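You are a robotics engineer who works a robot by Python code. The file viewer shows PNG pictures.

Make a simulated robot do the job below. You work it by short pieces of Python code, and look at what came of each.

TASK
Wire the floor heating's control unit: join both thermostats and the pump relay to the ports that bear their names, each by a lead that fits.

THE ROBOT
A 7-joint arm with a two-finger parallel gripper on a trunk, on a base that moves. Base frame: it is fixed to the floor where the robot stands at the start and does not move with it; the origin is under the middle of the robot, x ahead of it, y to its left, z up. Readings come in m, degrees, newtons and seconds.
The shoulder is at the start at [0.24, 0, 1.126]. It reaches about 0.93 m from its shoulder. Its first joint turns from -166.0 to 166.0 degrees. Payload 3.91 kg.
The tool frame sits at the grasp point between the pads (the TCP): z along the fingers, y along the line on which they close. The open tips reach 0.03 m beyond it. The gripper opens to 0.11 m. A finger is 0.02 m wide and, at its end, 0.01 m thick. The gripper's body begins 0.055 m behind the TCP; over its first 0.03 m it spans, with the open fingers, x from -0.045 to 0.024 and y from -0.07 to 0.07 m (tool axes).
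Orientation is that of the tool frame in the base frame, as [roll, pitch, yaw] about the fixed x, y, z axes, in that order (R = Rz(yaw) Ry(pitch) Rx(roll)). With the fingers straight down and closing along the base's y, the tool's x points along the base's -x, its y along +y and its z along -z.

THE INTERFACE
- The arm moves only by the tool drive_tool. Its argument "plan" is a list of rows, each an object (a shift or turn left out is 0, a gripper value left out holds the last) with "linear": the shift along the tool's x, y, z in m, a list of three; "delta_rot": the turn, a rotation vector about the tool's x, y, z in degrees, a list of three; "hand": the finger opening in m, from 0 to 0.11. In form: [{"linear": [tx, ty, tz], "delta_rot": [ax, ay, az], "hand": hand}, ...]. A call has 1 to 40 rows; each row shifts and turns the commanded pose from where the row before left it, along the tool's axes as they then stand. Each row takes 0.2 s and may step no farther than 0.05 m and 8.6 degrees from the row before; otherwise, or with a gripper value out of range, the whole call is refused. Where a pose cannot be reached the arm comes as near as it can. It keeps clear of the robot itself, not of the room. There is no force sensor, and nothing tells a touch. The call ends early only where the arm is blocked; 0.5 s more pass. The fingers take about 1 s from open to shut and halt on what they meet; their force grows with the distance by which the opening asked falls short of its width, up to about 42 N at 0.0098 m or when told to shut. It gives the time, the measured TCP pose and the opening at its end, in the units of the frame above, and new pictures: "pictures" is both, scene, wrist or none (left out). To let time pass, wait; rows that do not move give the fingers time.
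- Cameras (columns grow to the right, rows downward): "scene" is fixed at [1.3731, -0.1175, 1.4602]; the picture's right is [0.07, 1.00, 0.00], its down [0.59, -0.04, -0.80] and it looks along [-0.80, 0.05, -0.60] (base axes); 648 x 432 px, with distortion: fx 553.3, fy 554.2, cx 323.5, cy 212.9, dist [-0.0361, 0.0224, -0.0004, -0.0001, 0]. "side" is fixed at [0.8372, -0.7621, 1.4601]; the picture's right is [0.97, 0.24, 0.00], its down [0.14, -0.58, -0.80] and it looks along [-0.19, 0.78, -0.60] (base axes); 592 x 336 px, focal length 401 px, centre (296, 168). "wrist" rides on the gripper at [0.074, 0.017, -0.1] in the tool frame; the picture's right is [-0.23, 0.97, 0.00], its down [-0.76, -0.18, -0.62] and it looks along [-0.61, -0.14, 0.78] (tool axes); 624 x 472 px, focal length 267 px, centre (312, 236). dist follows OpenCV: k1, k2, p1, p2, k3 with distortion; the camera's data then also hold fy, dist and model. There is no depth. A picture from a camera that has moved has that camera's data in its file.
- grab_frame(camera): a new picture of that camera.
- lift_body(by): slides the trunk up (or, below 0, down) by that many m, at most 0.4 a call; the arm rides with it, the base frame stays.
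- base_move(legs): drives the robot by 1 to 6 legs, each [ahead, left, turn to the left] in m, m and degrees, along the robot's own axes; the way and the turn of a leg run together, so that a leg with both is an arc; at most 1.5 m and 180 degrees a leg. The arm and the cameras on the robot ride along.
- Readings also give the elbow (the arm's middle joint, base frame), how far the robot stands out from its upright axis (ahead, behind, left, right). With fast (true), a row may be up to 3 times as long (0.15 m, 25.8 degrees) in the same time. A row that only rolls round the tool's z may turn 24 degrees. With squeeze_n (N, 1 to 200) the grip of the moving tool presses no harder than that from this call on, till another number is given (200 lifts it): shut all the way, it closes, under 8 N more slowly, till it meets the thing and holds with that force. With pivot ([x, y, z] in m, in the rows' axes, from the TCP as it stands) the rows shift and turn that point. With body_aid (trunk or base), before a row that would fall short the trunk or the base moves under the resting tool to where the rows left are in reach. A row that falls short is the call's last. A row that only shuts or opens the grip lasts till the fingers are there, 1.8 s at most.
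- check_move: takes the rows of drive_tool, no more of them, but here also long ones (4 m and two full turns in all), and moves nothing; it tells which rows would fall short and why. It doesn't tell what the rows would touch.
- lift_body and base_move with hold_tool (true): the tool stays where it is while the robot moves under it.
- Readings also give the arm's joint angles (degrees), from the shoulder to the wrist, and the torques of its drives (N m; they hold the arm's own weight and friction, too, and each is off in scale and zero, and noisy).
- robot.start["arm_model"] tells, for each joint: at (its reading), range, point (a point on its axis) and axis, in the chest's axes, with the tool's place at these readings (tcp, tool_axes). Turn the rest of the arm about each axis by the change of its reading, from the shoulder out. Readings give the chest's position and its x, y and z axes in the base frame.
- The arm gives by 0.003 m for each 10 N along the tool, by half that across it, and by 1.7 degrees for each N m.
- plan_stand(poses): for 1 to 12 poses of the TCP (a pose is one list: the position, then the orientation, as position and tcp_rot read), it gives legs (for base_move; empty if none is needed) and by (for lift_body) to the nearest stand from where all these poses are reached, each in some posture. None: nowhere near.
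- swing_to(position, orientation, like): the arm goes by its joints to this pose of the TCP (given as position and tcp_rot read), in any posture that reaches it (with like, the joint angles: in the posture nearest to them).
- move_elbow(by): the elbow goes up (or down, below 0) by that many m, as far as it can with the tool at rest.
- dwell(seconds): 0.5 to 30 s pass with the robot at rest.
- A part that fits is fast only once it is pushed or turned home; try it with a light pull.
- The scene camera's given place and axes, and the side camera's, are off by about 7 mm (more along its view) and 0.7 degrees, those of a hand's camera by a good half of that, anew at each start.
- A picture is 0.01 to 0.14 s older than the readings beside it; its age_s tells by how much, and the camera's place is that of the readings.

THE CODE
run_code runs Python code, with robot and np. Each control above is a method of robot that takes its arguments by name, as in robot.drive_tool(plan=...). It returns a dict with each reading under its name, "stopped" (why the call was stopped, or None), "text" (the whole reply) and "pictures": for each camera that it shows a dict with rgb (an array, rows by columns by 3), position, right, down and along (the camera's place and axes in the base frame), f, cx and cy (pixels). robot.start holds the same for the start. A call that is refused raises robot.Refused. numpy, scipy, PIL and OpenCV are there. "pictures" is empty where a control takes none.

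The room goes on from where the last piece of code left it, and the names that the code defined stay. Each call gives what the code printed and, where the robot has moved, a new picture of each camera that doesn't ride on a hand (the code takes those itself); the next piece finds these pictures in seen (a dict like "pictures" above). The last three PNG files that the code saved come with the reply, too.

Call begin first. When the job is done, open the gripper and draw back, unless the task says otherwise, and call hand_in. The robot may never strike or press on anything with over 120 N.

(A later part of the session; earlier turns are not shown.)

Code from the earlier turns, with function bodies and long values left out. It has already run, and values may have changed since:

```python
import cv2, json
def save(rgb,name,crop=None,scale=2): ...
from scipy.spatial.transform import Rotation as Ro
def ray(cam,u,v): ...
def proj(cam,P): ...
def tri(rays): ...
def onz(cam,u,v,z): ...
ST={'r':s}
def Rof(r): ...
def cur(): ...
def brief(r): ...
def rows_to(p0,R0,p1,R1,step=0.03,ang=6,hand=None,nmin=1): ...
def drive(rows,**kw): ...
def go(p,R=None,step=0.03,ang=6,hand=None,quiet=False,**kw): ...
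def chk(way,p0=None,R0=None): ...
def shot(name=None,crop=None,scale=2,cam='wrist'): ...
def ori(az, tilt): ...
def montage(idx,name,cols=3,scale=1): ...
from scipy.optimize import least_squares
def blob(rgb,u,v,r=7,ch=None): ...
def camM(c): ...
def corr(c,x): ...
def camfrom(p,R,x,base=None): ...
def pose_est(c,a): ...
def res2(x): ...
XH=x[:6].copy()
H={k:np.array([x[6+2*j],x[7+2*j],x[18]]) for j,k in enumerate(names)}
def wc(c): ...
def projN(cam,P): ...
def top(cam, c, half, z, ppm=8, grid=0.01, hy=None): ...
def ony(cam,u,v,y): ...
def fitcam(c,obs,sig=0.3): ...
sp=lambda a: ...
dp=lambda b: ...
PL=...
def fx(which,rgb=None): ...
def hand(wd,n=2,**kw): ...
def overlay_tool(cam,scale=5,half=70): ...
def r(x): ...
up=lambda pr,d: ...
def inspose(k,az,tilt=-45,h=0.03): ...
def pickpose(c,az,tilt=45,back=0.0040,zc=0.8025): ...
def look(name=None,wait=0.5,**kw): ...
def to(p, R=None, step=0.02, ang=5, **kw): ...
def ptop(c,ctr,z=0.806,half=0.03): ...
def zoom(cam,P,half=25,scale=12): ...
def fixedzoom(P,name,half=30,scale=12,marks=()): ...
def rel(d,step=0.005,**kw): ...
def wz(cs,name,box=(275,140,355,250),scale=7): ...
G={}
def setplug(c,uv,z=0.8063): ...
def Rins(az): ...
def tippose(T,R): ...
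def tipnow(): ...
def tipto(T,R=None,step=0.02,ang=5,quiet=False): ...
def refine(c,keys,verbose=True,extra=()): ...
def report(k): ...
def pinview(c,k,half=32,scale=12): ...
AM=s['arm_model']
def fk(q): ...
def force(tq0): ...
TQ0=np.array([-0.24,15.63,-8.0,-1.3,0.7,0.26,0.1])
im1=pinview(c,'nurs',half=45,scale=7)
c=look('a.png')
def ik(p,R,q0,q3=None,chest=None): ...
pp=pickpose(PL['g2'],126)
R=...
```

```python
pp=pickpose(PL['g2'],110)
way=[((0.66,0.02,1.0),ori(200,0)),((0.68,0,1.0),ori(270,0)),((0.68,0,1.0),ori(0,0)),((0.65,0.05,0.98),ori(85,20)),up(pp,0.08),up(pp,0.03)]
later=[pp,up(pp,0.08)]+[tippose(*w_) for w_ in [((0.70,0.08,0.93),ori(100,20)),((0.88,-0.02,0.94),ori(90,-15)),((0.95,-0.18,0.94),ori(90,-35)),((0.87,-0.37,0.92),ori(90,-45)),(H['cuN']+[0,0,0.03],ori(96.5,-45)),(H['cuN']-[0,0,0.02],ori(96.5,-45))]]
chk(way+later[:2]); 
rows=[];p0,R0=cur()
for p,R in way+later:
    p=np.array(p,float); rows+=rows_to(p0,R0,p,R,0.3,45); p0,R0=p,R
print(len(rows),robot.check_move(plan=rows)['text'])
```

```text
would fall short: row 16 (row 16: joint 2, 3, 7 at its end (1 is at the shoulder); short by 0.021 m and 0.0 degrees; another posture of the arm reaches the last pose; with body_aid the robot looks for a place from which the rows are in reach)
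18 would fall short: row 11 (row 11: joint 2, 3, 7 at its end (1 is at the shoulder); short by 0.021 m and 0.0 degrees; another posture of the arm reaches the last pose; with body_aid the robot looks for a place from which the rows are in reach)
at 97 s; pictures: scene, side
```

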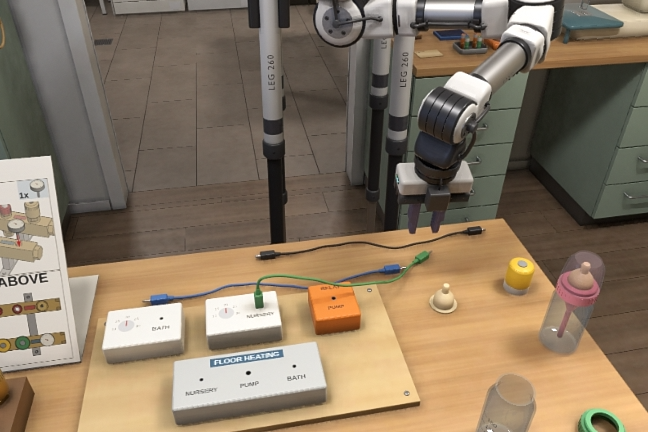

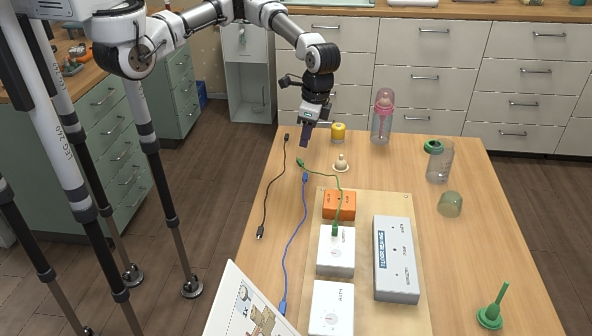

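```python
def chk(way,p0=None,R0=None,st=0.15,an=25):
    if p0 is None: p0,R0=cur()
    rows=[]
    for p,R in way:
        p=np.array(p,float); rows+=rows_to(p0,R0,p,R,st,an); p0,R0=p,R
    t=robot.check_move(plan=rows)['text']; print(len(rows),t); return 'every row' in t
pp=pickpose(PL['g2'],105,zc=0.802)
way=[((0.66,0.02,1.0),ori(200,0)),((0.68,0,1.0),ori(270,0)),((0.68,0,1.0),ori(0,0)),((0.65,0.05,0.97),ori(80,20)),up(pp,0.06),up(pp,0.03)]
later=[pp,up(pp,0.04)]+[tippose(*w_) for w_ in [((0.70,0.08,0.93),ori(92,20)),((0.88,-0.02,0.94),ori(90,-15)),((0.95,-0.18,0.94),ori(90,-35)),((0.87,-0.37,0.92),ori(90,-45)),(H['cuN']+[0,0,0.03],ori(96.5,-45)),(H['cuN']-[0,0,0.02],ori(96.5,-45))]]
chk(way+later)
if chk(way+later[:2]):
    hand(0.034)
    for w_ in way: go(*w_)
    c=look('a.png'); print(c['p']-pp[0])
    save(top(c,PL['g2'],0.035,0.8063,ppm=12),'b.png',None,1)
```

```text
27 every row is in reach
17 every row is in reach
width 0.0335
t 99.7 p [0.6594, 0.0201, 1.0002] rot [180.0, 0.2, -160.1] w 0.0335 q [-63.7, 105.4, 86.4, 118.8, 75.0, 85.7, 105.0] elb [0.4281, 0.2965, 1.2208] chest z 1.1261 stopped None
  err mm [-0.6  0.1  0.2] deg 0.22
t 102.6 p [0.6794, -0.0007, 0.9994] rot [179.7, 0.2, -89.8] w 0.0335 q [-58.7, 110.1, 90.4, 114.6, 71.7, 81.8, 35.3] elb [0.4442, 0.2715, 1.247] chest z 1.1228 stopped None
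  err mm [-0.6 -0.7 -0.6] deg 0.41
t 106.0 p [0.6802, 0.0023, 1.0002] rot [179.7, -0.1, 0.2] w 0.0335 q [-59.2, 109.0, 89.6, 114.8, 72.5, 82.3, -54.7] elb [0.445, 0.2761, 1.2397] chest z 1.1231 stopped None
  err mm [0.2 2.3 0.2] deg 0.37
t 109.2 p [0.6518, 0.0488, 0.9699] rot [179.6, -20.0, 79.7] w 0.0335 q [-59.3, 108.6, 94.2, 124.3, 88.9, 92.3, -143.6] elb [0.4456, 0.2747, 1.2404] chest z 1.1277 stopped None
  err mm [ 1.8 -1.2 -0.1] deg 0.58
t 110.9 p [0.6204, 0.095, 0.8893] rot [-179.8, -45.1, 105.1] w 0.0335 q [-49.7, 98.0, 109.1, 118.1, 97.6, 114.4, -172.2] elb [0.4987, 0.2519, 1.1623] chest z 1.1239 stopped None
  err mm [-2.487   0.2655 -0.6307] deg 0.3
t 111.6 p [0.6241, 0.0952, 0.8609] rot [-179.7, -45.2, 105.1] w 0.0335 q [-48.4, 95.7, 112.3, 116.2, 100.3, 112.5, -172.6] elb [0.5047, 0.2468, 1.1451] chest z 1.1239 stopped None
  err mm [1.213  0.4655 0.9693] deg 0.43
shot 46
[0.0005 0.     0.0313]
at 112 s; pictures: scene, side, a.png, b.png
```

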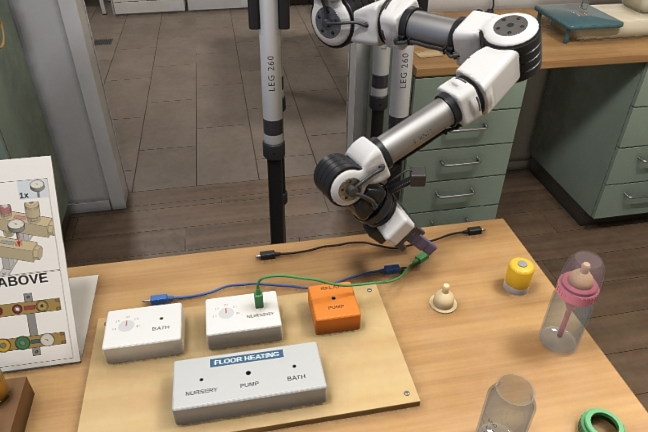

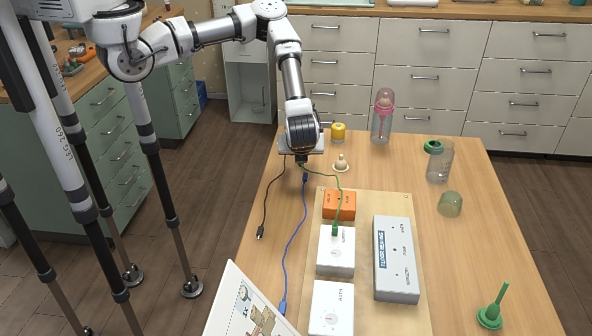

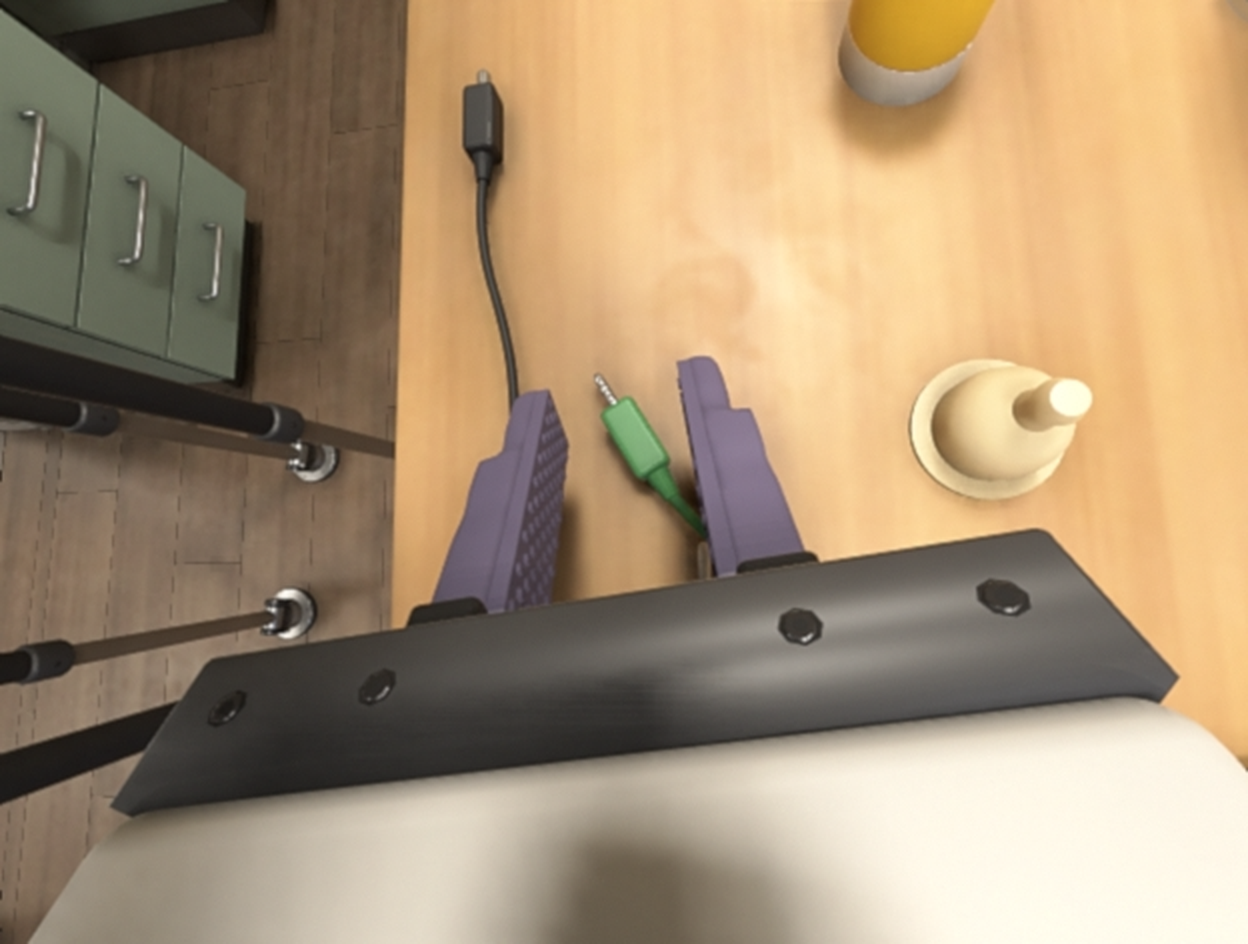

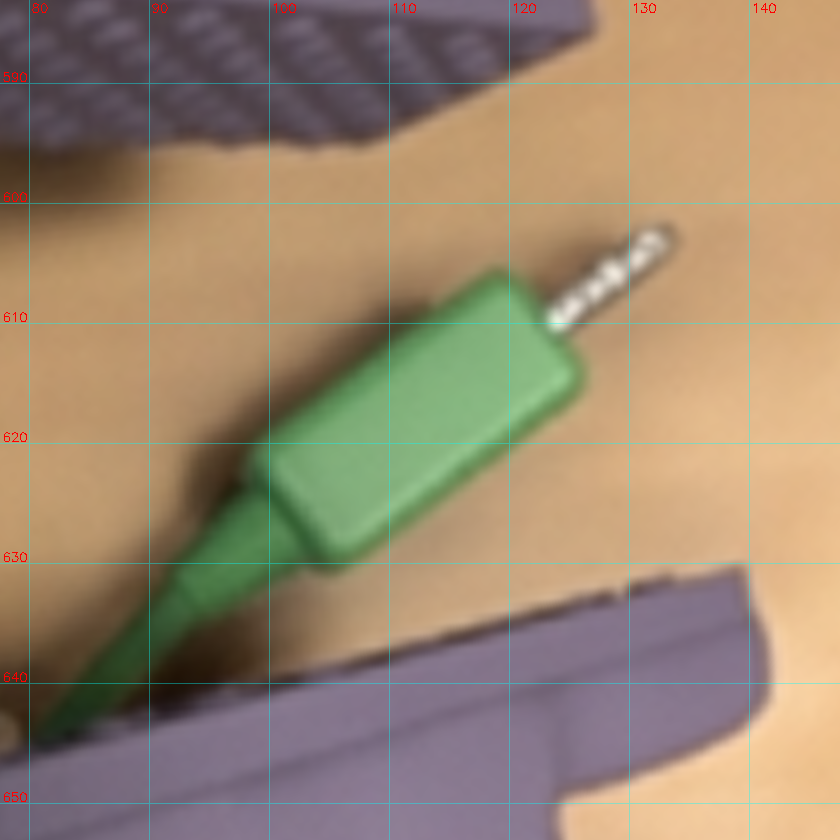

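```python
pp=pickpose((0.6184,0.1122),105,zc=0.802)
to(*pp,step=0.008)
cA=look(); print(cA['p']-pp[0])
hand(0.02,2); cB=look()
hand(0.0,4,squeeze_n=6); cC=look()
wz([cA,cB,cC],'a.png',box=(265,140,365,250),scale=5.5)
fixedzoom(np.r_[PL['g2'],.815],'b.png')
```

```text
t 113.3 p [0.6236, 0.0939, 0.8294] rot [179.6, -45.1, 105.1] w 0.0335 q [-48.5, 92.4, 113.3, 115.5, 104.0, 112.7, -172.8] elb [0.5017, 0.2478, 1.1136] chest z 1.1124 stopped None
shot 47
[-0.0005 -0.0003 -0.0006]
width 0.0196
shot 48
width 0.0126
shot 49
at 118 s; pictures: scene, side, a.png, b.png
```

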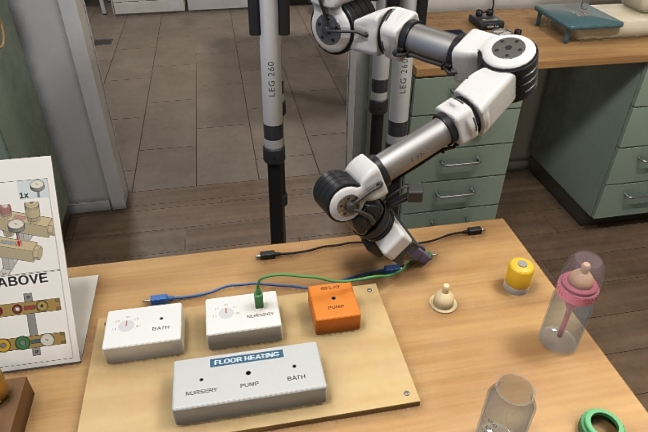

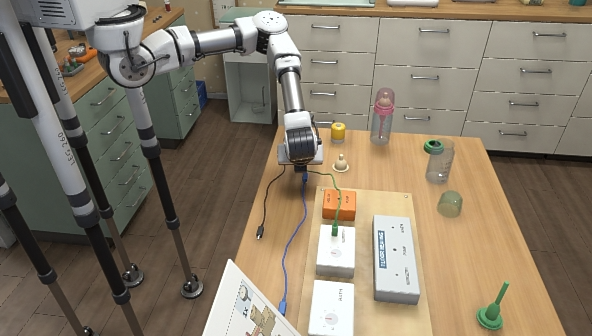

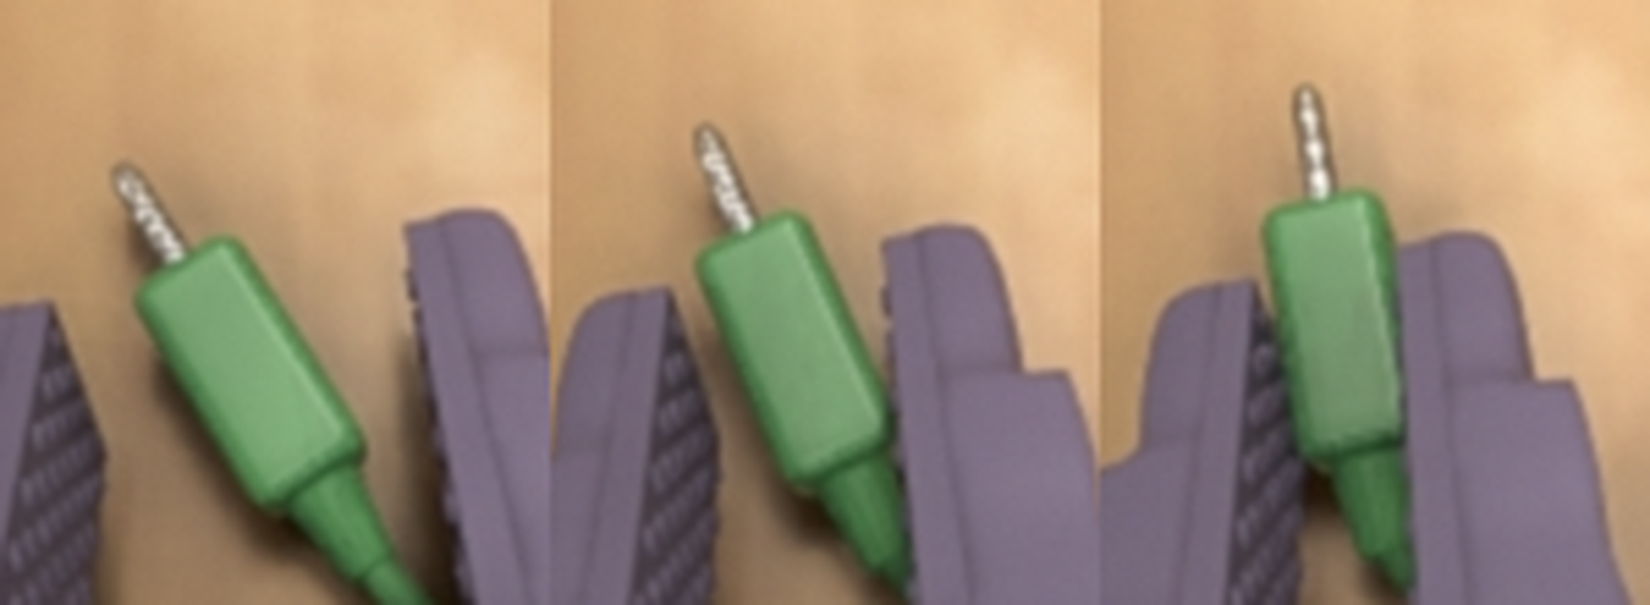

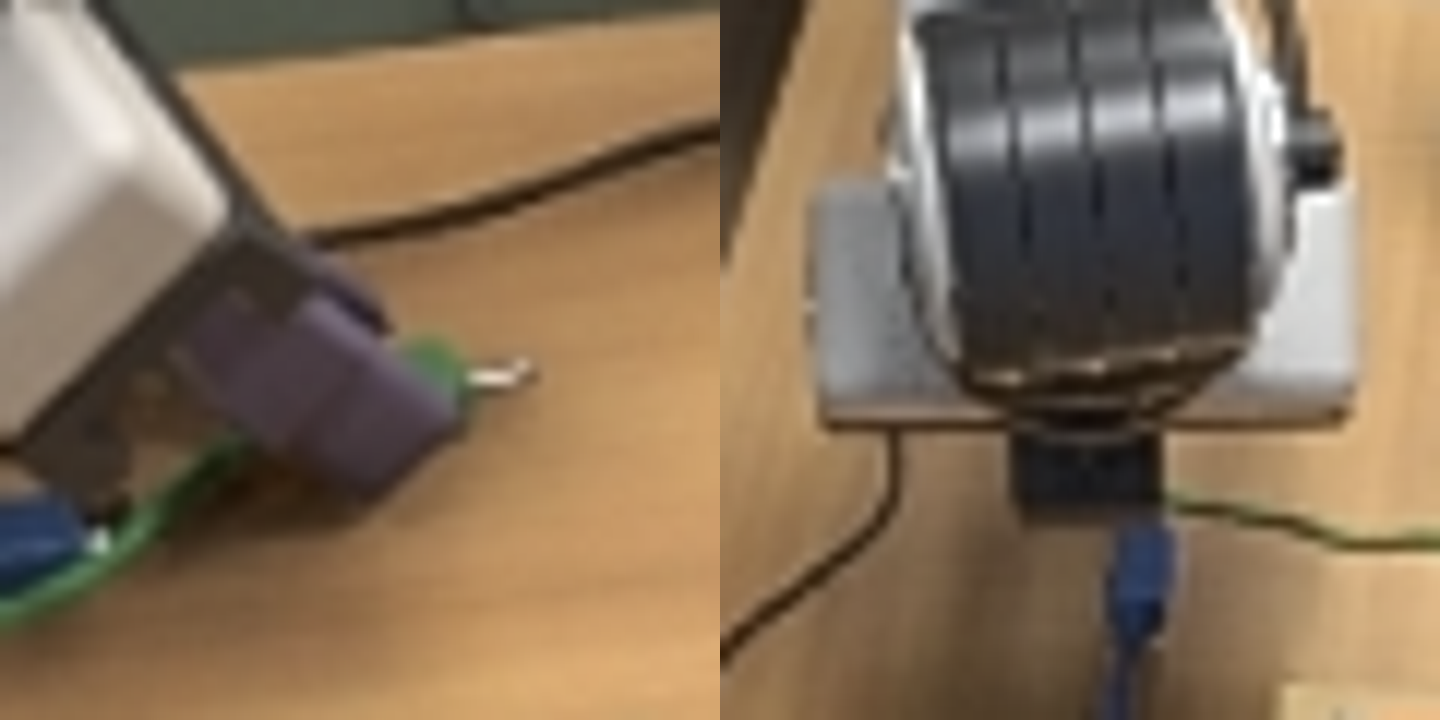

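```python
hand(0.017,1); a=np.array([np.cos(np.radians(105)),np.sin(np.radians(105)),0])
rel(a*0.0025); cA=look()
hand(0.0,2,squeeze_n=6); hand(0.0,3,squeeze_n=200); cB=look(); print(cB['p'])
rel([0,0,0.02],0.007); cC=look(); brief(ST['r'])
wz([cA,cB,cC],'a.png')
```

```text
width 0.0159
shot 50
width 0.0126
width 0.0116
shot 51
[0.6214 0.097  0.8291]
shot 52
t 127.1 p [0.6238, 0.0979, 0.8488] rot [179.7, -45.1, 104.9] w 0.0116 q [-49.1, 95.6, 112.4, 116.7, 101.2, 112.1, -172.4] elb [0.4989, 0.249, 1.1367] chest z 1.1122 stopped None
at 127 s; pictures: scene, side, a.png
```

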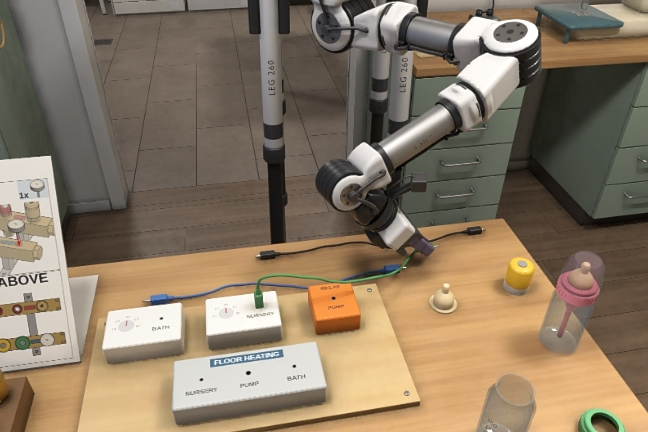

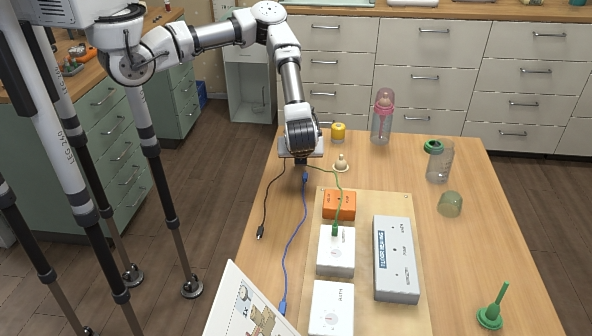

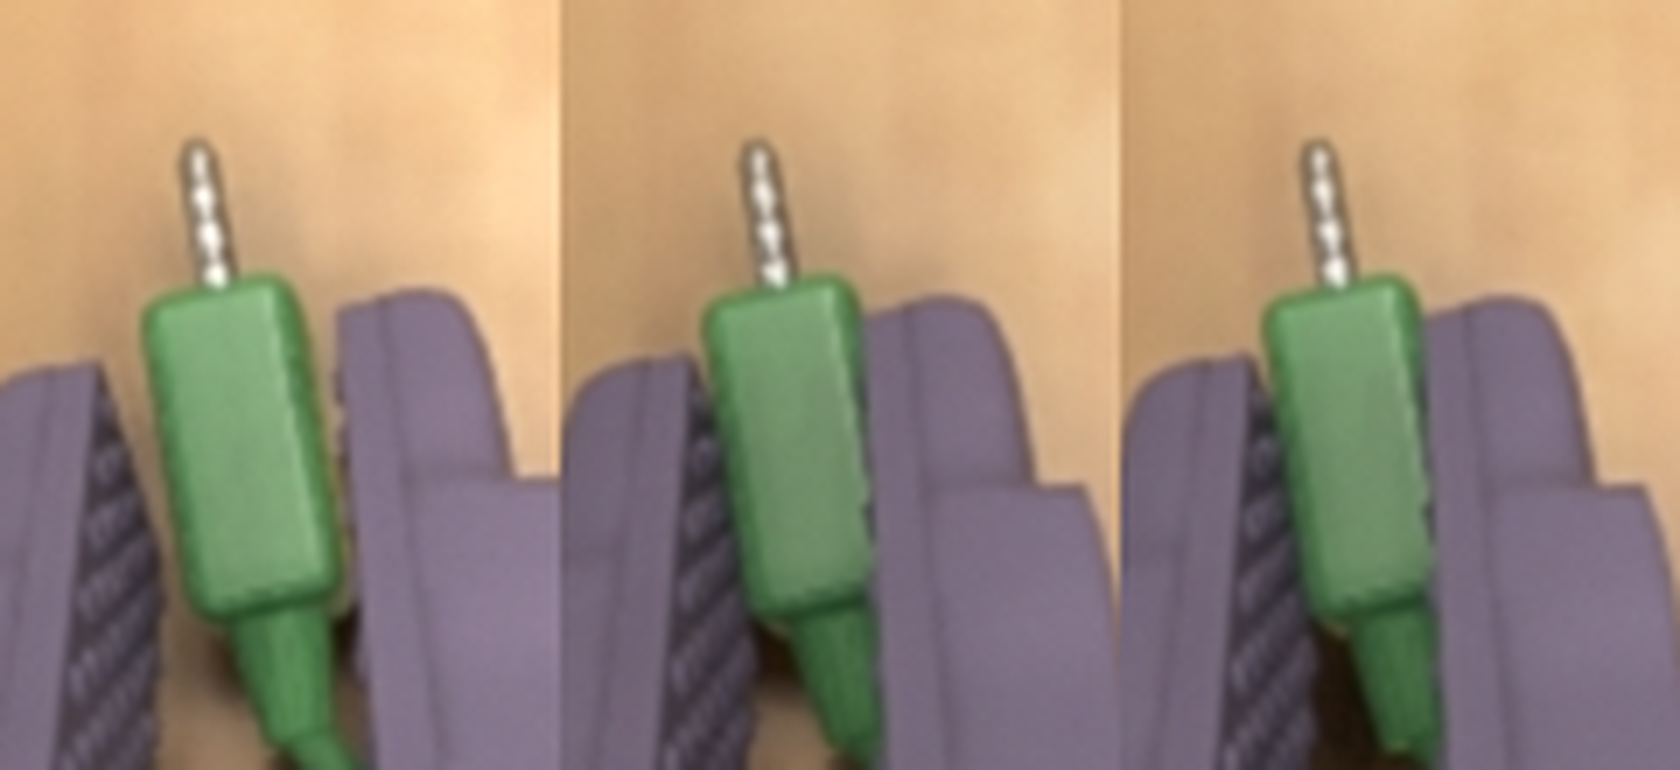

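```python
setplug(cB,(302.7,159.4))
way=[((0.65,0.10,0.86),ori(100,40)),((0.72,0.05,0.94),ori(90,15)),((0.87,-0.03,0.95),ori(85,-15)),((0.93,-0.18,0.95),ori(85,-35))]
if chk([tippose(*w_) for w_ in way]):
    for w_ in way: tipto(*w_)
    c=look('a.png')
```

```text
tip world [0.6102 0.1433 0.8063] tool [17.3944  0.7602 49.8349] axis [ 0.7051 -0.      0.7091]
6 every row is in reach
t 128.4 p [0.6564, 0.0532, 0.8877] rot [-179.8, -39.9, 100.0] w 0.0116 q [-42.0, 106.3, 112.2, 113.8, 91.2, 102.6, -168.2] elb [0.5205, 0.2101, 1.2024] chest z 1.1126 stopped None
t 130.1 p [0.7181, 0.0202, 0.9856] rot [-179.8, -14.9, 89.9] w 0.0116 q [-50.2, 108.2, 93.0, 107.0, 81.8, 94.3, -145.3] elb [0.4858, 0.2409, 1.2197] chest z 1.1126 stopped None
t 132.4 p [0.8688, -0.0357, 1.0024] rot [179.9, 15.2, 85.1] w 0.0116 q [-35.5, 96.6, 85.8, 67.0, 72.0, 89.3, -117.8] elb [0.5523, 0.179, 1.1603] chest z 1.1126 stopped None
t 134.7 p [0.9299, -0.1679, 1.0002] rot [-180.0, 35.0, 85.1] w 0.0116 q [-14.4, 91.3, 79.7, 37.6, 64.3, 85.9, -108.9] elb [0.595, 0.0572, 1.128] chest z 1.1126 stopped None
shot 53
at 135 s; pictures: scene, side, a.png
```

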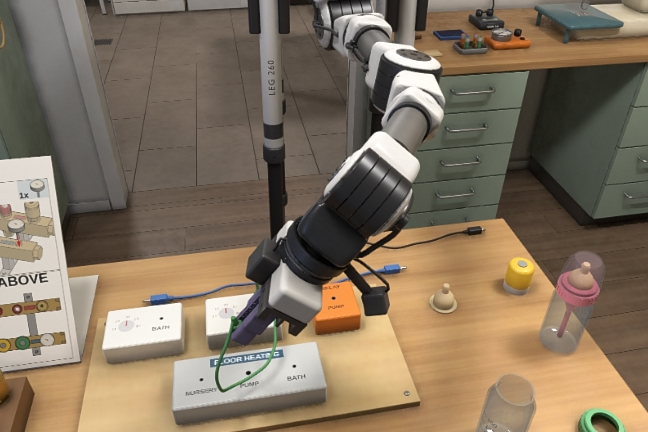

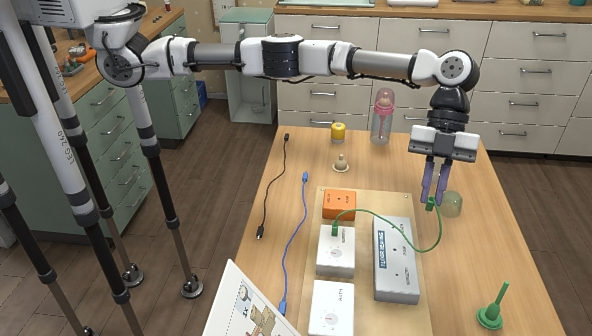

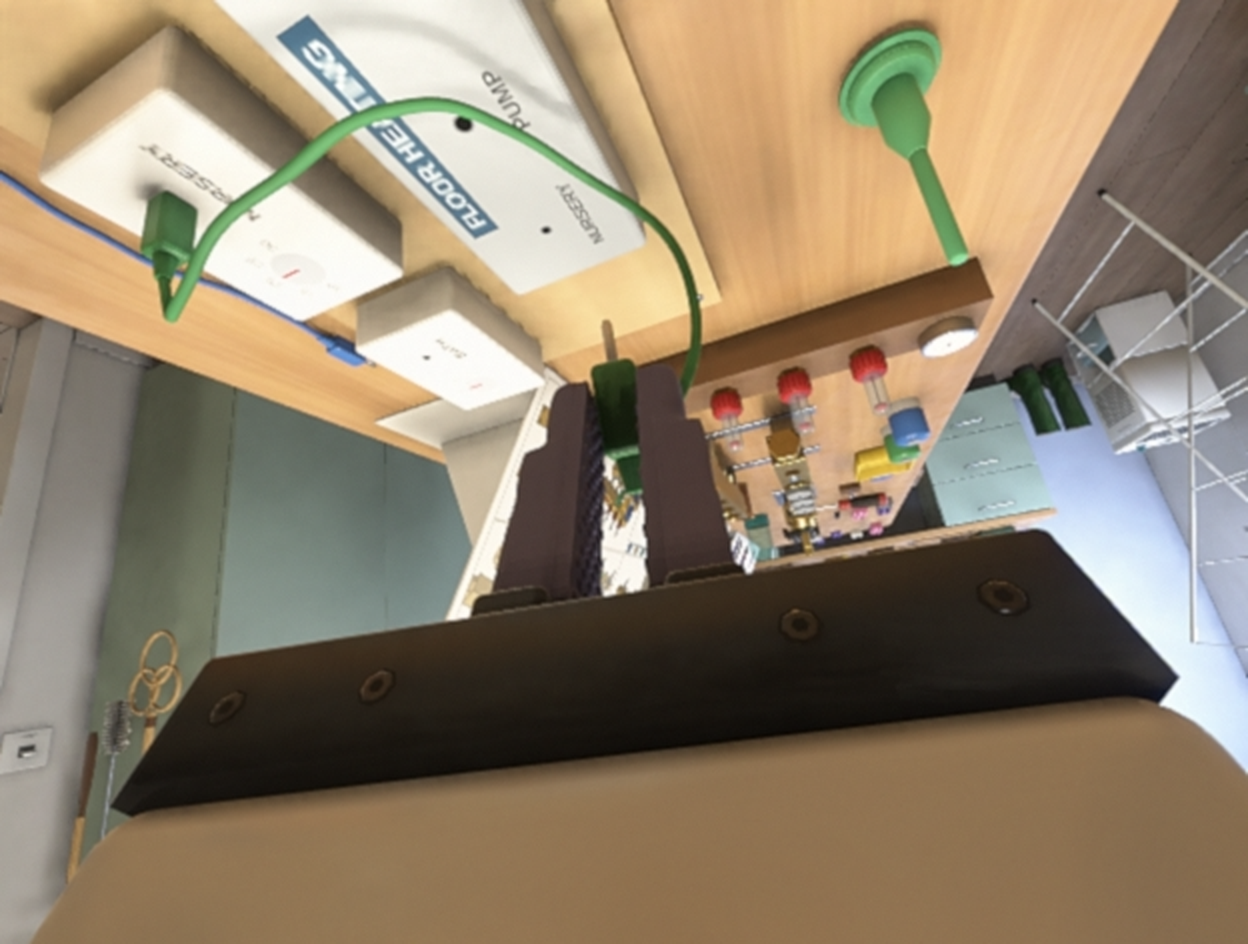

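```python
way=[((0.88,-0.32,0.93),ori(85,-43)),((0.85,-0.385,0.90),Rins(85)),((0.885,-0.32,0.89),Rins(90)),(H['cuN']+[0,0,0.03],Rins(90))]
if chk([tippose(*w_) for w_ in way]):
    for w_ in way[:2]: tipto(*w_)
    c=look(); a=np.asarray(fx('side')['rgb'])[150:336,260:500]
    for w_ in way[2:]: tipto(*w_)
    c=look('a.png')
    save(np.hstack([a,np.asarray(fx('side')['rgb'])[150:336,260:500]]),'b.png',None,3)
```

```text
4 every row is in reach
t 137.4 p [0.882, -0.2976, 0.9777] rot [-179.8, 43.1, 85.1] w 0.0116 q [-12.7, 86.0, 79.1, 53.8, 63.6, 72.1, -121.3] elb [0.5974, 0.0449, 1.0932] chest z 1.1126 stopped None
t 138.6 p [0.8518, -0.3622, 0.9472] rot [-179.7, 45.1, 85.0] w 0.0116 q [-9.7, 83.1, 81.1, 58.7, 65.4, 64.6, -125.9] elb [0.5966, 0.0295, 1.0758] chest z 1.1126 stopped None
shot 54
t 140.4 p [0.883, -0.2962, 0.9381] rot [-179.6, 44.9, 90.1] w 0.0116 q [-15.6, 82.8, 80.9, 58.4, 65.2, 65.2, -124.9] elb [0.5935, 0.0614, 1.0637] chest z 1.1049 stopped None
t 141.7 p [0.8904, -0.2254, 0.927] rot [-179.9, 45.0, 90.1] w 0.0116 q [-22.9, 81.4, 80.8, 60.6, 64.2, 68.0, -120.2] elb [0.5846, 0.1099, 1.0527] chest z 1.1049 stopped None
shot 55
at 142 s; pictures: scene, side, a.png, b.png
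```

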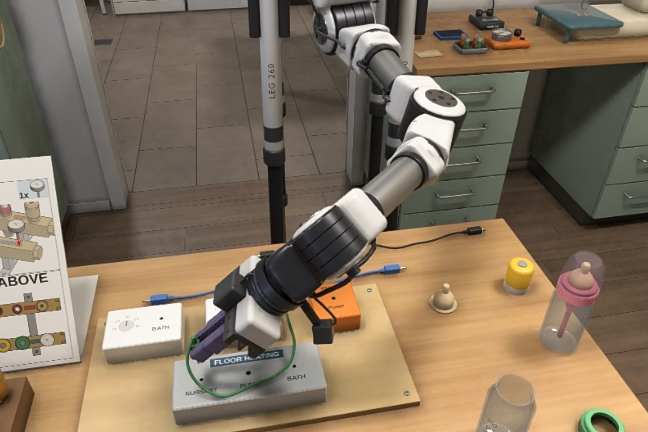

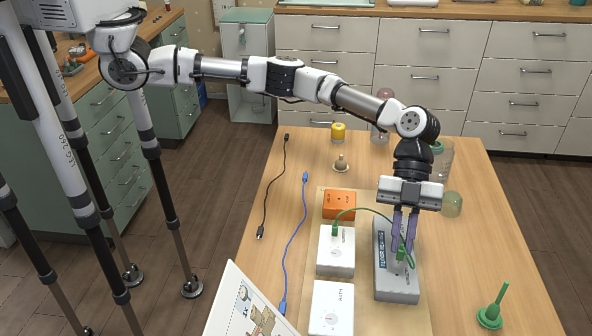

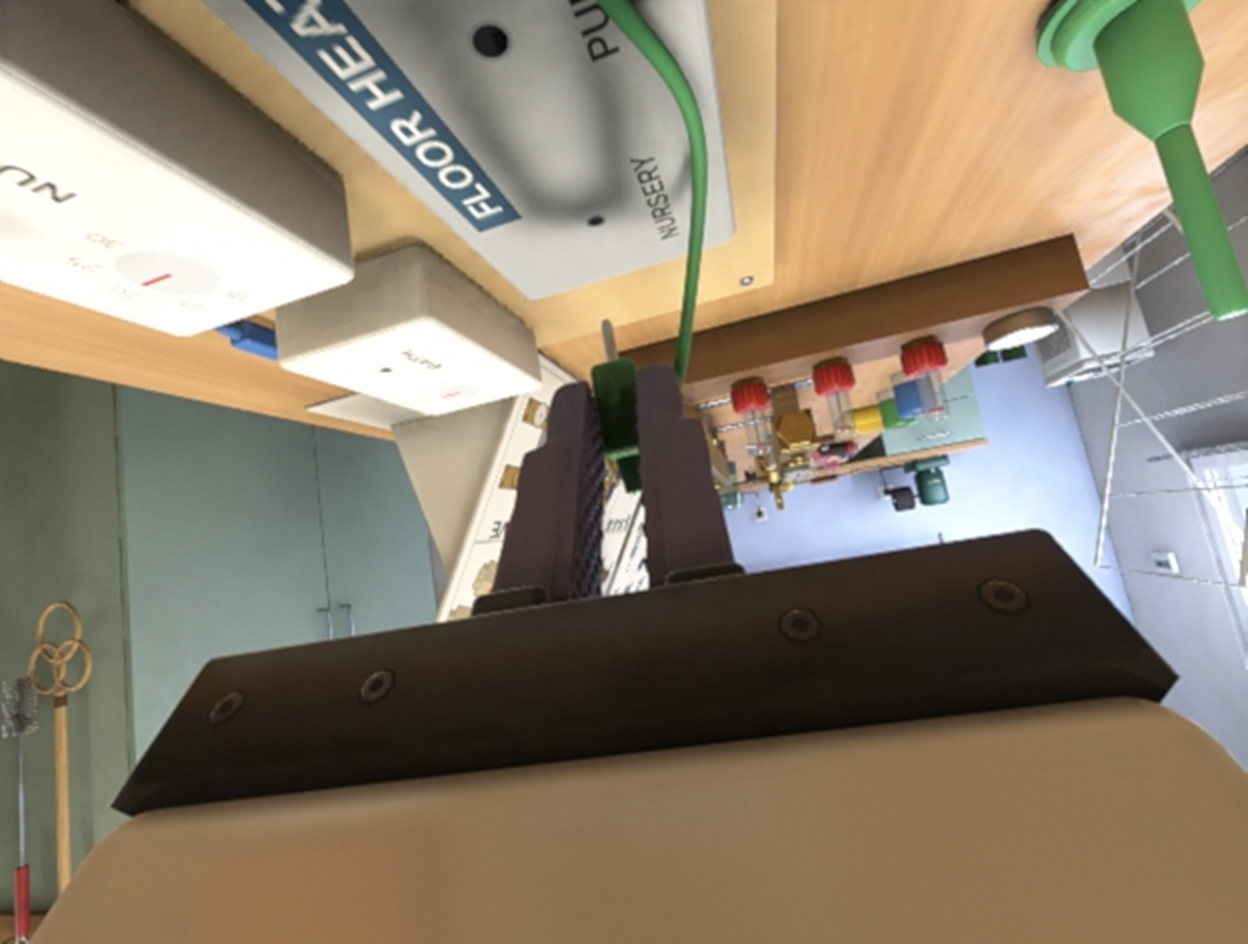

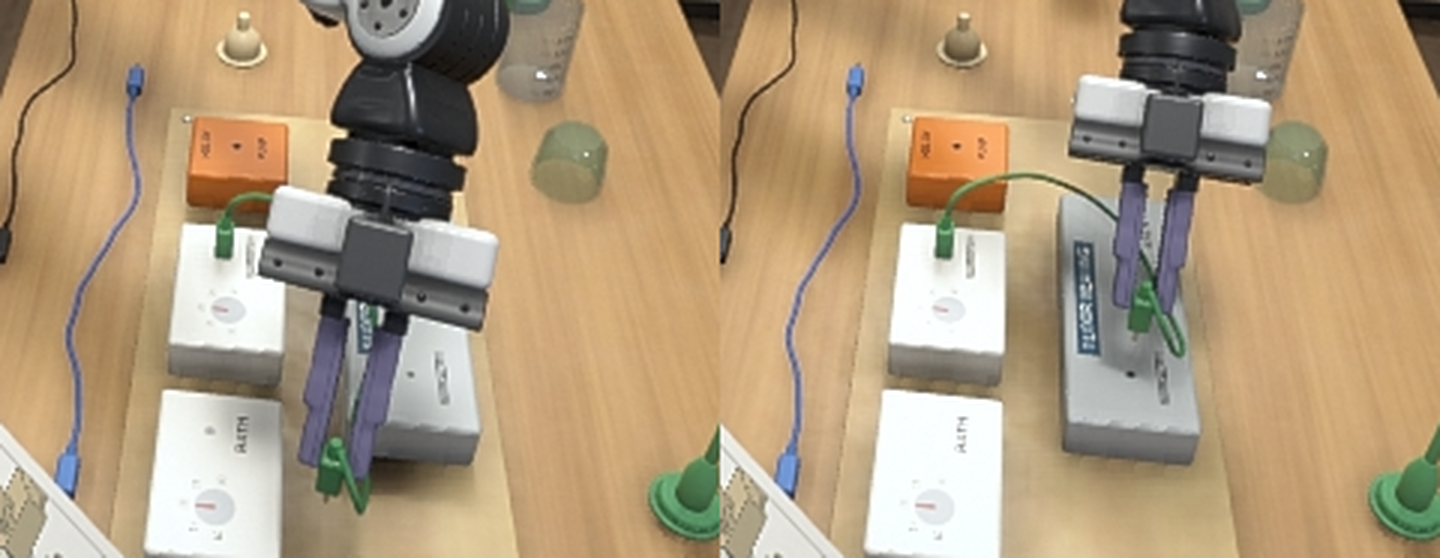

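```python
c=refine(c,['cuN','cuP','bath']); report('cuN')
tipto(H['cuN']+[0,0,0.005],Rins(90),step=0.006)
c=refine(look(),['cuN','cuP','bath']); report('cuN')
save(pinview(c,'cuN'),'a.png',None,1)
fixedzoom(H['cuN']+[0,0,0.01],'b.png',half=24,scale=15,marks=[tipnow()])
save(c['rgb'],'c.png',None,1.5)
```

```text
refine ['cuN', 'cuP', 'bath'] dp [-0.29  1.88  1.75] res [ 0.19  1.38 -0.23 -0.48  0.24 -0.85]
tip-hole mm [-1.6   1.25 32.52] axis [ 0.0015 -0.0014 -1.    ] w 0.0116 tq [-0.04, 21.76, -8.78, 1.65, -0.6, -0.54, 0.08]
t 143.6 p [0.8932, -0.2272, 0.898] rot [-179.8, 45.0, 90.1] w 0.0116 q [-22.2, 79.3, 81.8, 59.1, 64.8, 66.7, -118.2] elb [0.5807, 0.0999, 1.0414] chest z 1.1049 stopped None
shot 56
refine ['cuN', 'cuP', 'bath'] dp [-0.84 -0.54  0.34] res [-0.23  0.23  0.06 -0.12  0.16 -0.03]
tip-hole mm [-0.14 -2.3   3.12] axis [-0.0016 -0.0016 -1.    ] w 0.0116 tq [-0.06, 22.07, -8.62, 1.98, -0.57, -0.5, 0.06]
at 144 s; pictures: scene, side, a.png, b.png, c.png
```

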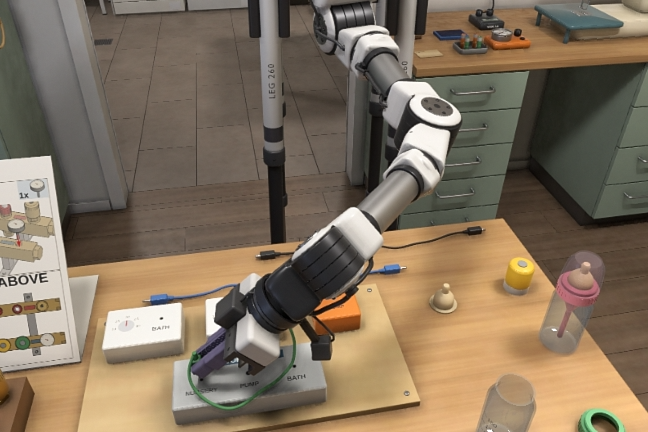

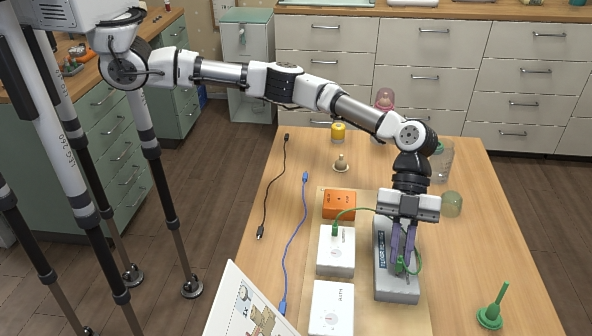

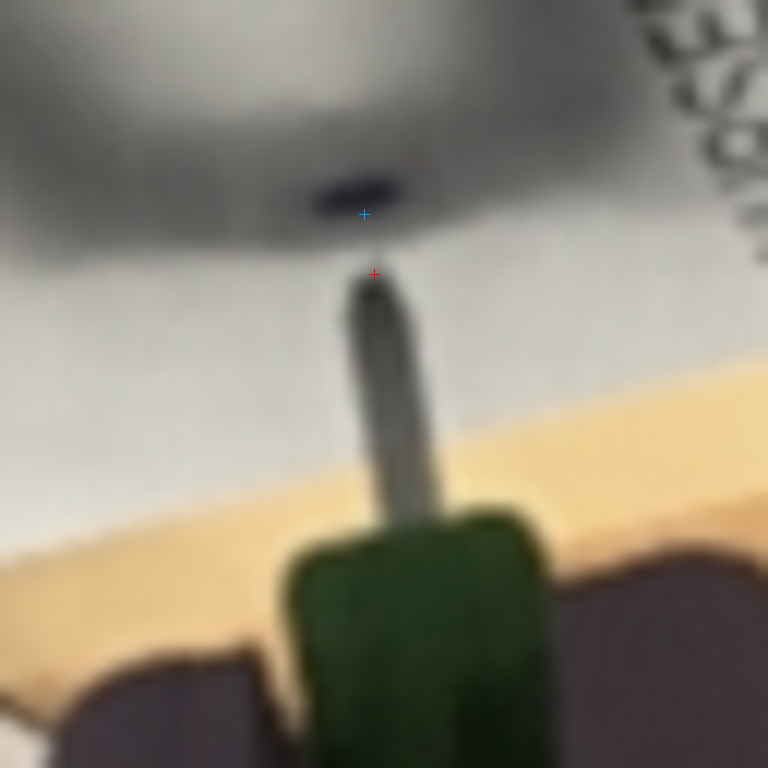

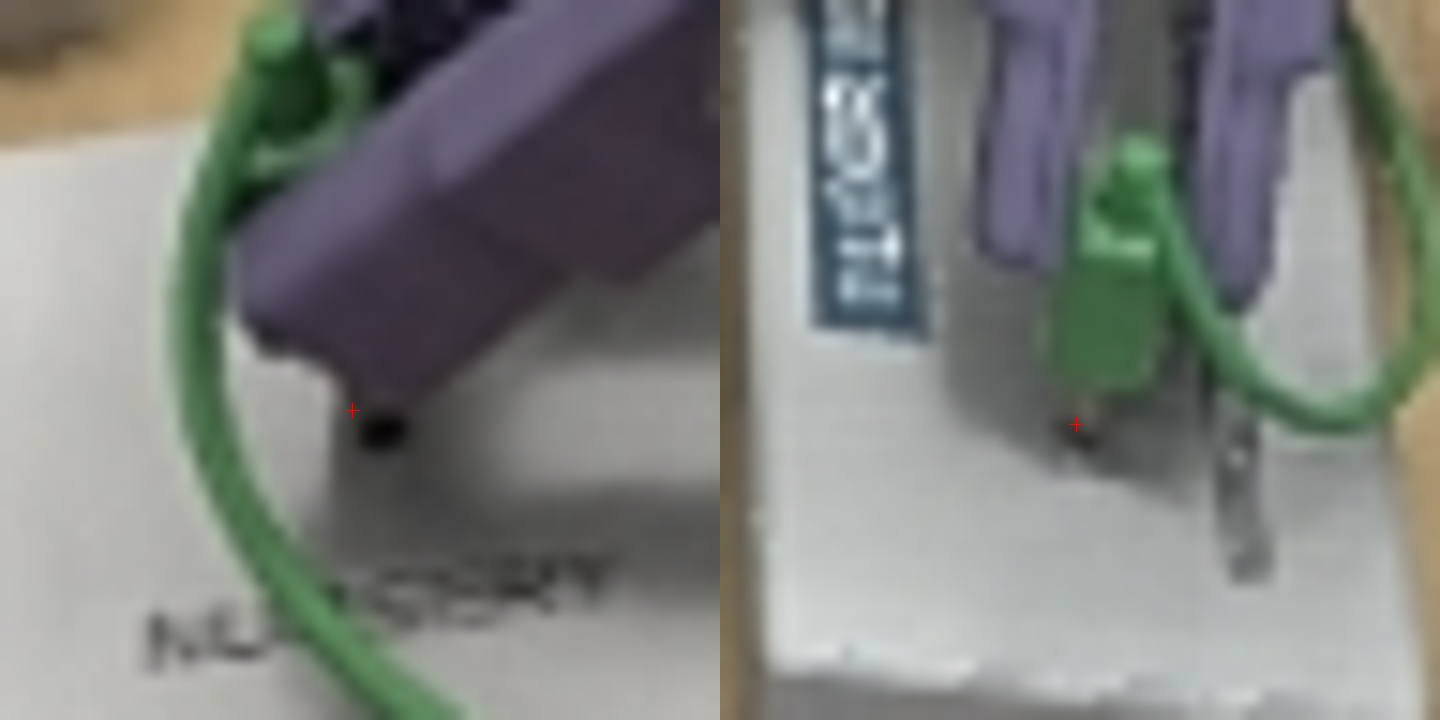

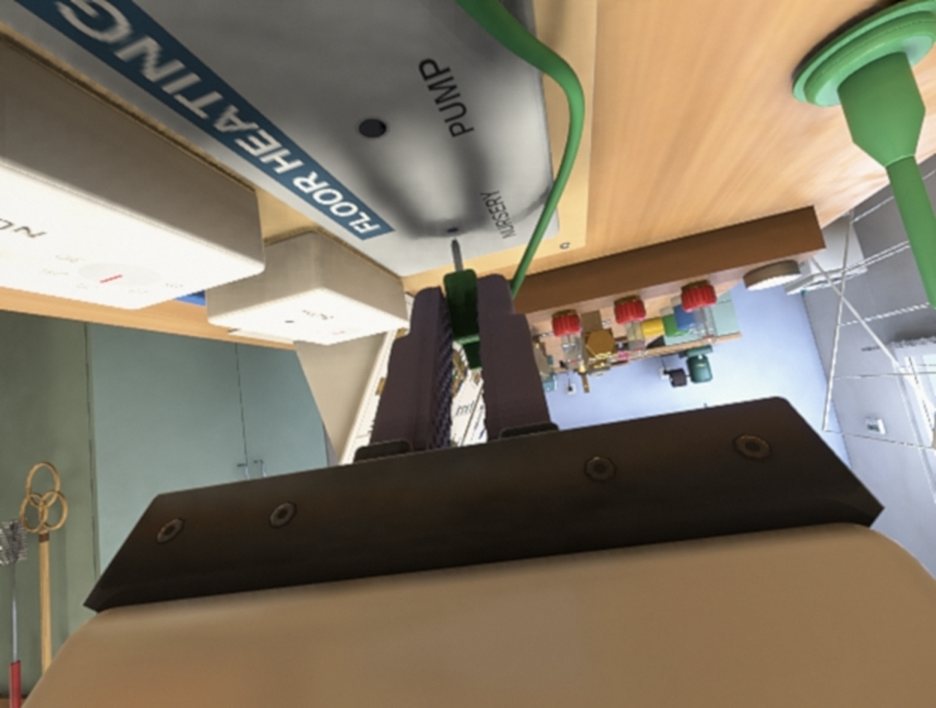

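```python
def holefind(c,k):
    rad=0.0031 if k in('cuP','relay') else 0.0021
    # rectify round the hole, then find the dark disc
    ppm=10; half=0.008
    im=top(c,H[k][:2],half,H[k][2],ppm=ppm,grid=0)[...,0].astype(np.float32)
    n=im.shape[0]; yy,xx=np.mgrid[:n,:n]; r0=rad*1000*ppm
    L=np.log(im+8); best=None
    ker=np.hypot(*np.mgrid[-int(1.5*r0):int(1.5*r0)+1,-int(1.5*r0):int(1.5*r0)+1])
    K=(ker<r0)/np.sum(ker<r0)-((ker>=r0)&(ker<1.5*r0))/np.sum((ker>=r0)&(ker<1.5*r0))
    Sx=cv2.filter2D(L,-1,K.astype(np.float32),borderType=cv2.BORDER_REPLICATE)
    Sx[np.hypot(xx-n/2,yy-n/2)>50]=9
    i,j=np.unravel_index(np.argmin(Sx),Sx.shape)
    P=np.array([H[k][0]-half+i/ppm/1000,H[k][1]-half+j/ppm/1000,H[k][2]])
    return proj(c,P),-Sx[i,j]
def refine(c,keys,verbose=True):
    obs=[]
    for k in keys:
        u,v=proj(c,H[k])
        if not(14<u<610 and 14<v<458): continue
        uv,q=holefind(c,k)
        if q>0.12: obs.append((k,H[k],uv))
    if not obs: print('no holes'); return c
    mk=lambda x:camfrom(c['p']+x[:3],c['R']@Ro.from_rotvec(x[3:]).as_matrix(),XH)
    def r(x):
        cam=mk(x); return np.r_[np.concatenate([proj(cam,P)-uv for k,P,uv in obs])/0.25,x[:3]/0.0006,x[3:]/0.001]
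    x=least_squares(r,np.zeros(6),x_scale=0.001).x
    d=mk(x); d['rgb']=c['rgb']; d['p']=c['p']+x[:3]; d['R']=c['R']@Ro.from_rotvec(x[3:]).as_matrix()
    ST['est']=(d['p'],d['R'])
    if verbose: print('refine',[o[0] for o in obs],'dp',(x[:3]*1000).round(2),'res',(r(x)[:-6]*.25).round(2))
    return d
c=refine(wc(55),['cuN','cuP','bath']); report('cuN')
c=refine(wc(56),['cuN','cuP','bath']); report('cuN')
tipto(H['cuN']+[0,0,0.003],None,step=0.002,quiet=True)
c=refine(look(),['cuN','cuP','bath']); report('cuN')
save(pinview(c,'cuN'),'a.png',None,1)
```

```text
refine ['cuN', 'cuP', 'bath'] dp [-0.38  0.55 -0.15] res [ 0.1   0.05 -0.12 -0.04  0.07 -0.01]
tip-hole mm [-1.93 -0.07 30.61] axis [-0.0032 -0.0011 -1.    ] w 0.0116 tq [-0.06, 22.07, -8.62, 1.98, -0.57, -0.5, 0.06]
refine ['cuN', 'cuP', 'bath'] dp [-0.81 -0.35  0.28] res [-0.06 -0.04 -0.11  0.02  0.25  0.08]
tip-hole mm [-0.11 -2.08  3.05] axis [-0.002  -0.0009 -1.    ] w 0.0116 tq [-0.06, 22.07, -8.62, 1.98, -0.57, -0.5, 0.06]
shot 57
refine ['cuN', 'cuP', 'bath'] dp [-0.94 -1.02  0.02] res [-0.17 -0.07 -0.03  0.11  0.21 -0.13]
tip-hole mm [0.17 0.62 2.  ] axis [-0.0025 -0.0013 -1.    ] w 0.0116 tq [-0.03, 21.87, -8.68, 1.69, -0.59, -0.52, 0.05]
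at 145 s; pictures: scene, side, a.png
```

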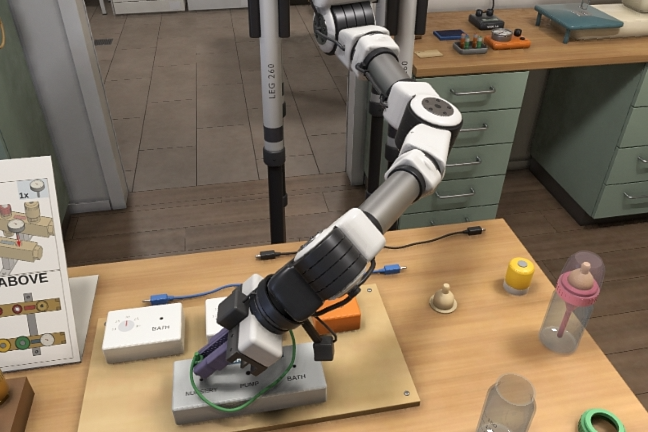

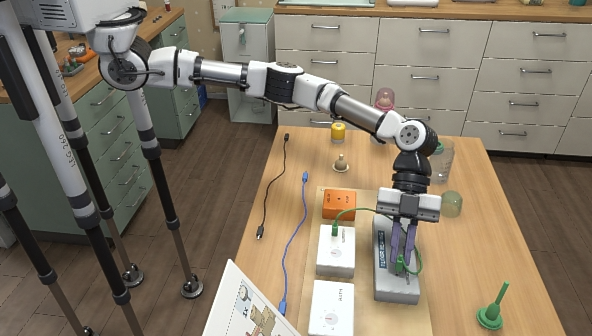

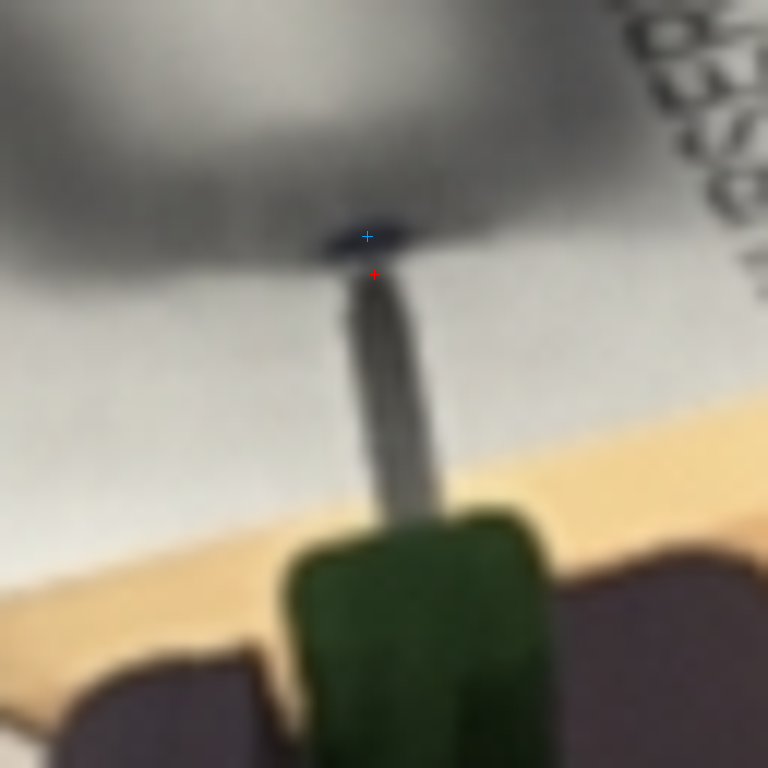

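```python
def push(k,keys,steps,fmax=17,name='a.png',early=None):
    ims=[]
    for dz in steps:
        rel([0,0,-dz],0.001)
        c=refine(look(),keys,False); F=force(G['tq0']); d=(tipnow()-H[k])*1000
        print('  cmd',dz*1000,'tip-hole',d.round(2),'F',F.round(1),'ax',(c['R']@G['ax'])[:2].round(3),'w',ST['r']['grip_width']); ims.append(pinview(c,k,scale=5))
        if np.linalg.norm(F)>fmax: break
        if d[2]>-2 and F[2]>5: print('meets the rim'); break
    while len(ims)%5: ims.append(np.zeros_like(ims[0]))
    save(np.vstack([np.hstack(ims[i:i+5]) for i in range(0,len(ims),5)]),name,None,1)
    return c
tipto(H['cuN']+[0,-0.0003,0.001],None,step=0.001,quiet=True)
c=refine(look(),['cuP','bath']); report('cuN'); G['tq0']=np.array(ST['r']['joint torques'])
c=push('cuN',['cuP','bath'],[0.002,0.002,0.003,0.003,0.003,0.003,0.003,0.002,0.002,0.002])
```

```text
shot 58
refine ['cuP', 'bath'] dp [ 0.44  0.44 -0.71] res [-0.03 -0.08  0.12  0.06]
tip-hole mm [ 0.02 -0.63  0.85] axis [-0.0021 -0.0016 -1.    ] w 0.0116 tq [-0.16, 21.7, -8.65, 1.92, -0.61, -0.49, 0.08]
shot 59
  cmd 2.0 tip-hole [ 0.08 -0.58 -1.18] F [-0.2  0.4 -0. ] ax [-0.002 -0.001] w 0.0116
shot 60
  cmd 2.0 tip-hole [-0.11 -1.02 -3.1 ] F [-0.1  0.1  0.8] ax [-0.002 -0.002] w 0.0116
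shot 61
  cmd 3.0 tip-hole [ 0.07 -0.27 -4.24] F [-0.1  0.   4.1] ax [-0.001 -0.006] w 0.0116
shot 62
  cmd 3.0 tip-hole [ 0.12  0.14 -6.97] F [ 0.7 -0.3  3.4] ax [ 0.003 -0.   ] w 0.0116
shot 63
  cmd 3.0 tip-hole [-0.01 -0.35 -8.17] F [-0.1 -0.2  5.7] ax [ 0.003 -0.004] w 0.0116
shot 64
  cmd 3.0 tip-hole [-0.02 -0.58 -9.28] F [ 0.5 -0.1  8.5] ax [ 0.003 -0.006] w 0.0116
shot 65
  cmd 3.0 tip-hole [ -0.15  -0.99 -10.5 ] F [ 0.9 -0.6 11.7] ax [ 0.005 -0.01 ] w 0.0116
shot 66
  cmd 2.0 tip-hole [  0.28   0.43 -13.38] F [ 0.7 -0.7  9.3] ax [ 0.005 -0.007] w 0.0116
shot 67
  cmd 2.0 tip-hole [ -0.01  -0.43 -14.32] F [-0.2 -0.2 12.8] ax [ 0.005 -0.01 ] w 0.0116
shot 68
  cmd 2.0 tip-hole [  0.18  -0.24 -14.15] F [ 0.1 -0.4 15.5] ax [ 0.005 -0.013] w 0.0116
at 160 s; pictures: scene, side, a.png
```

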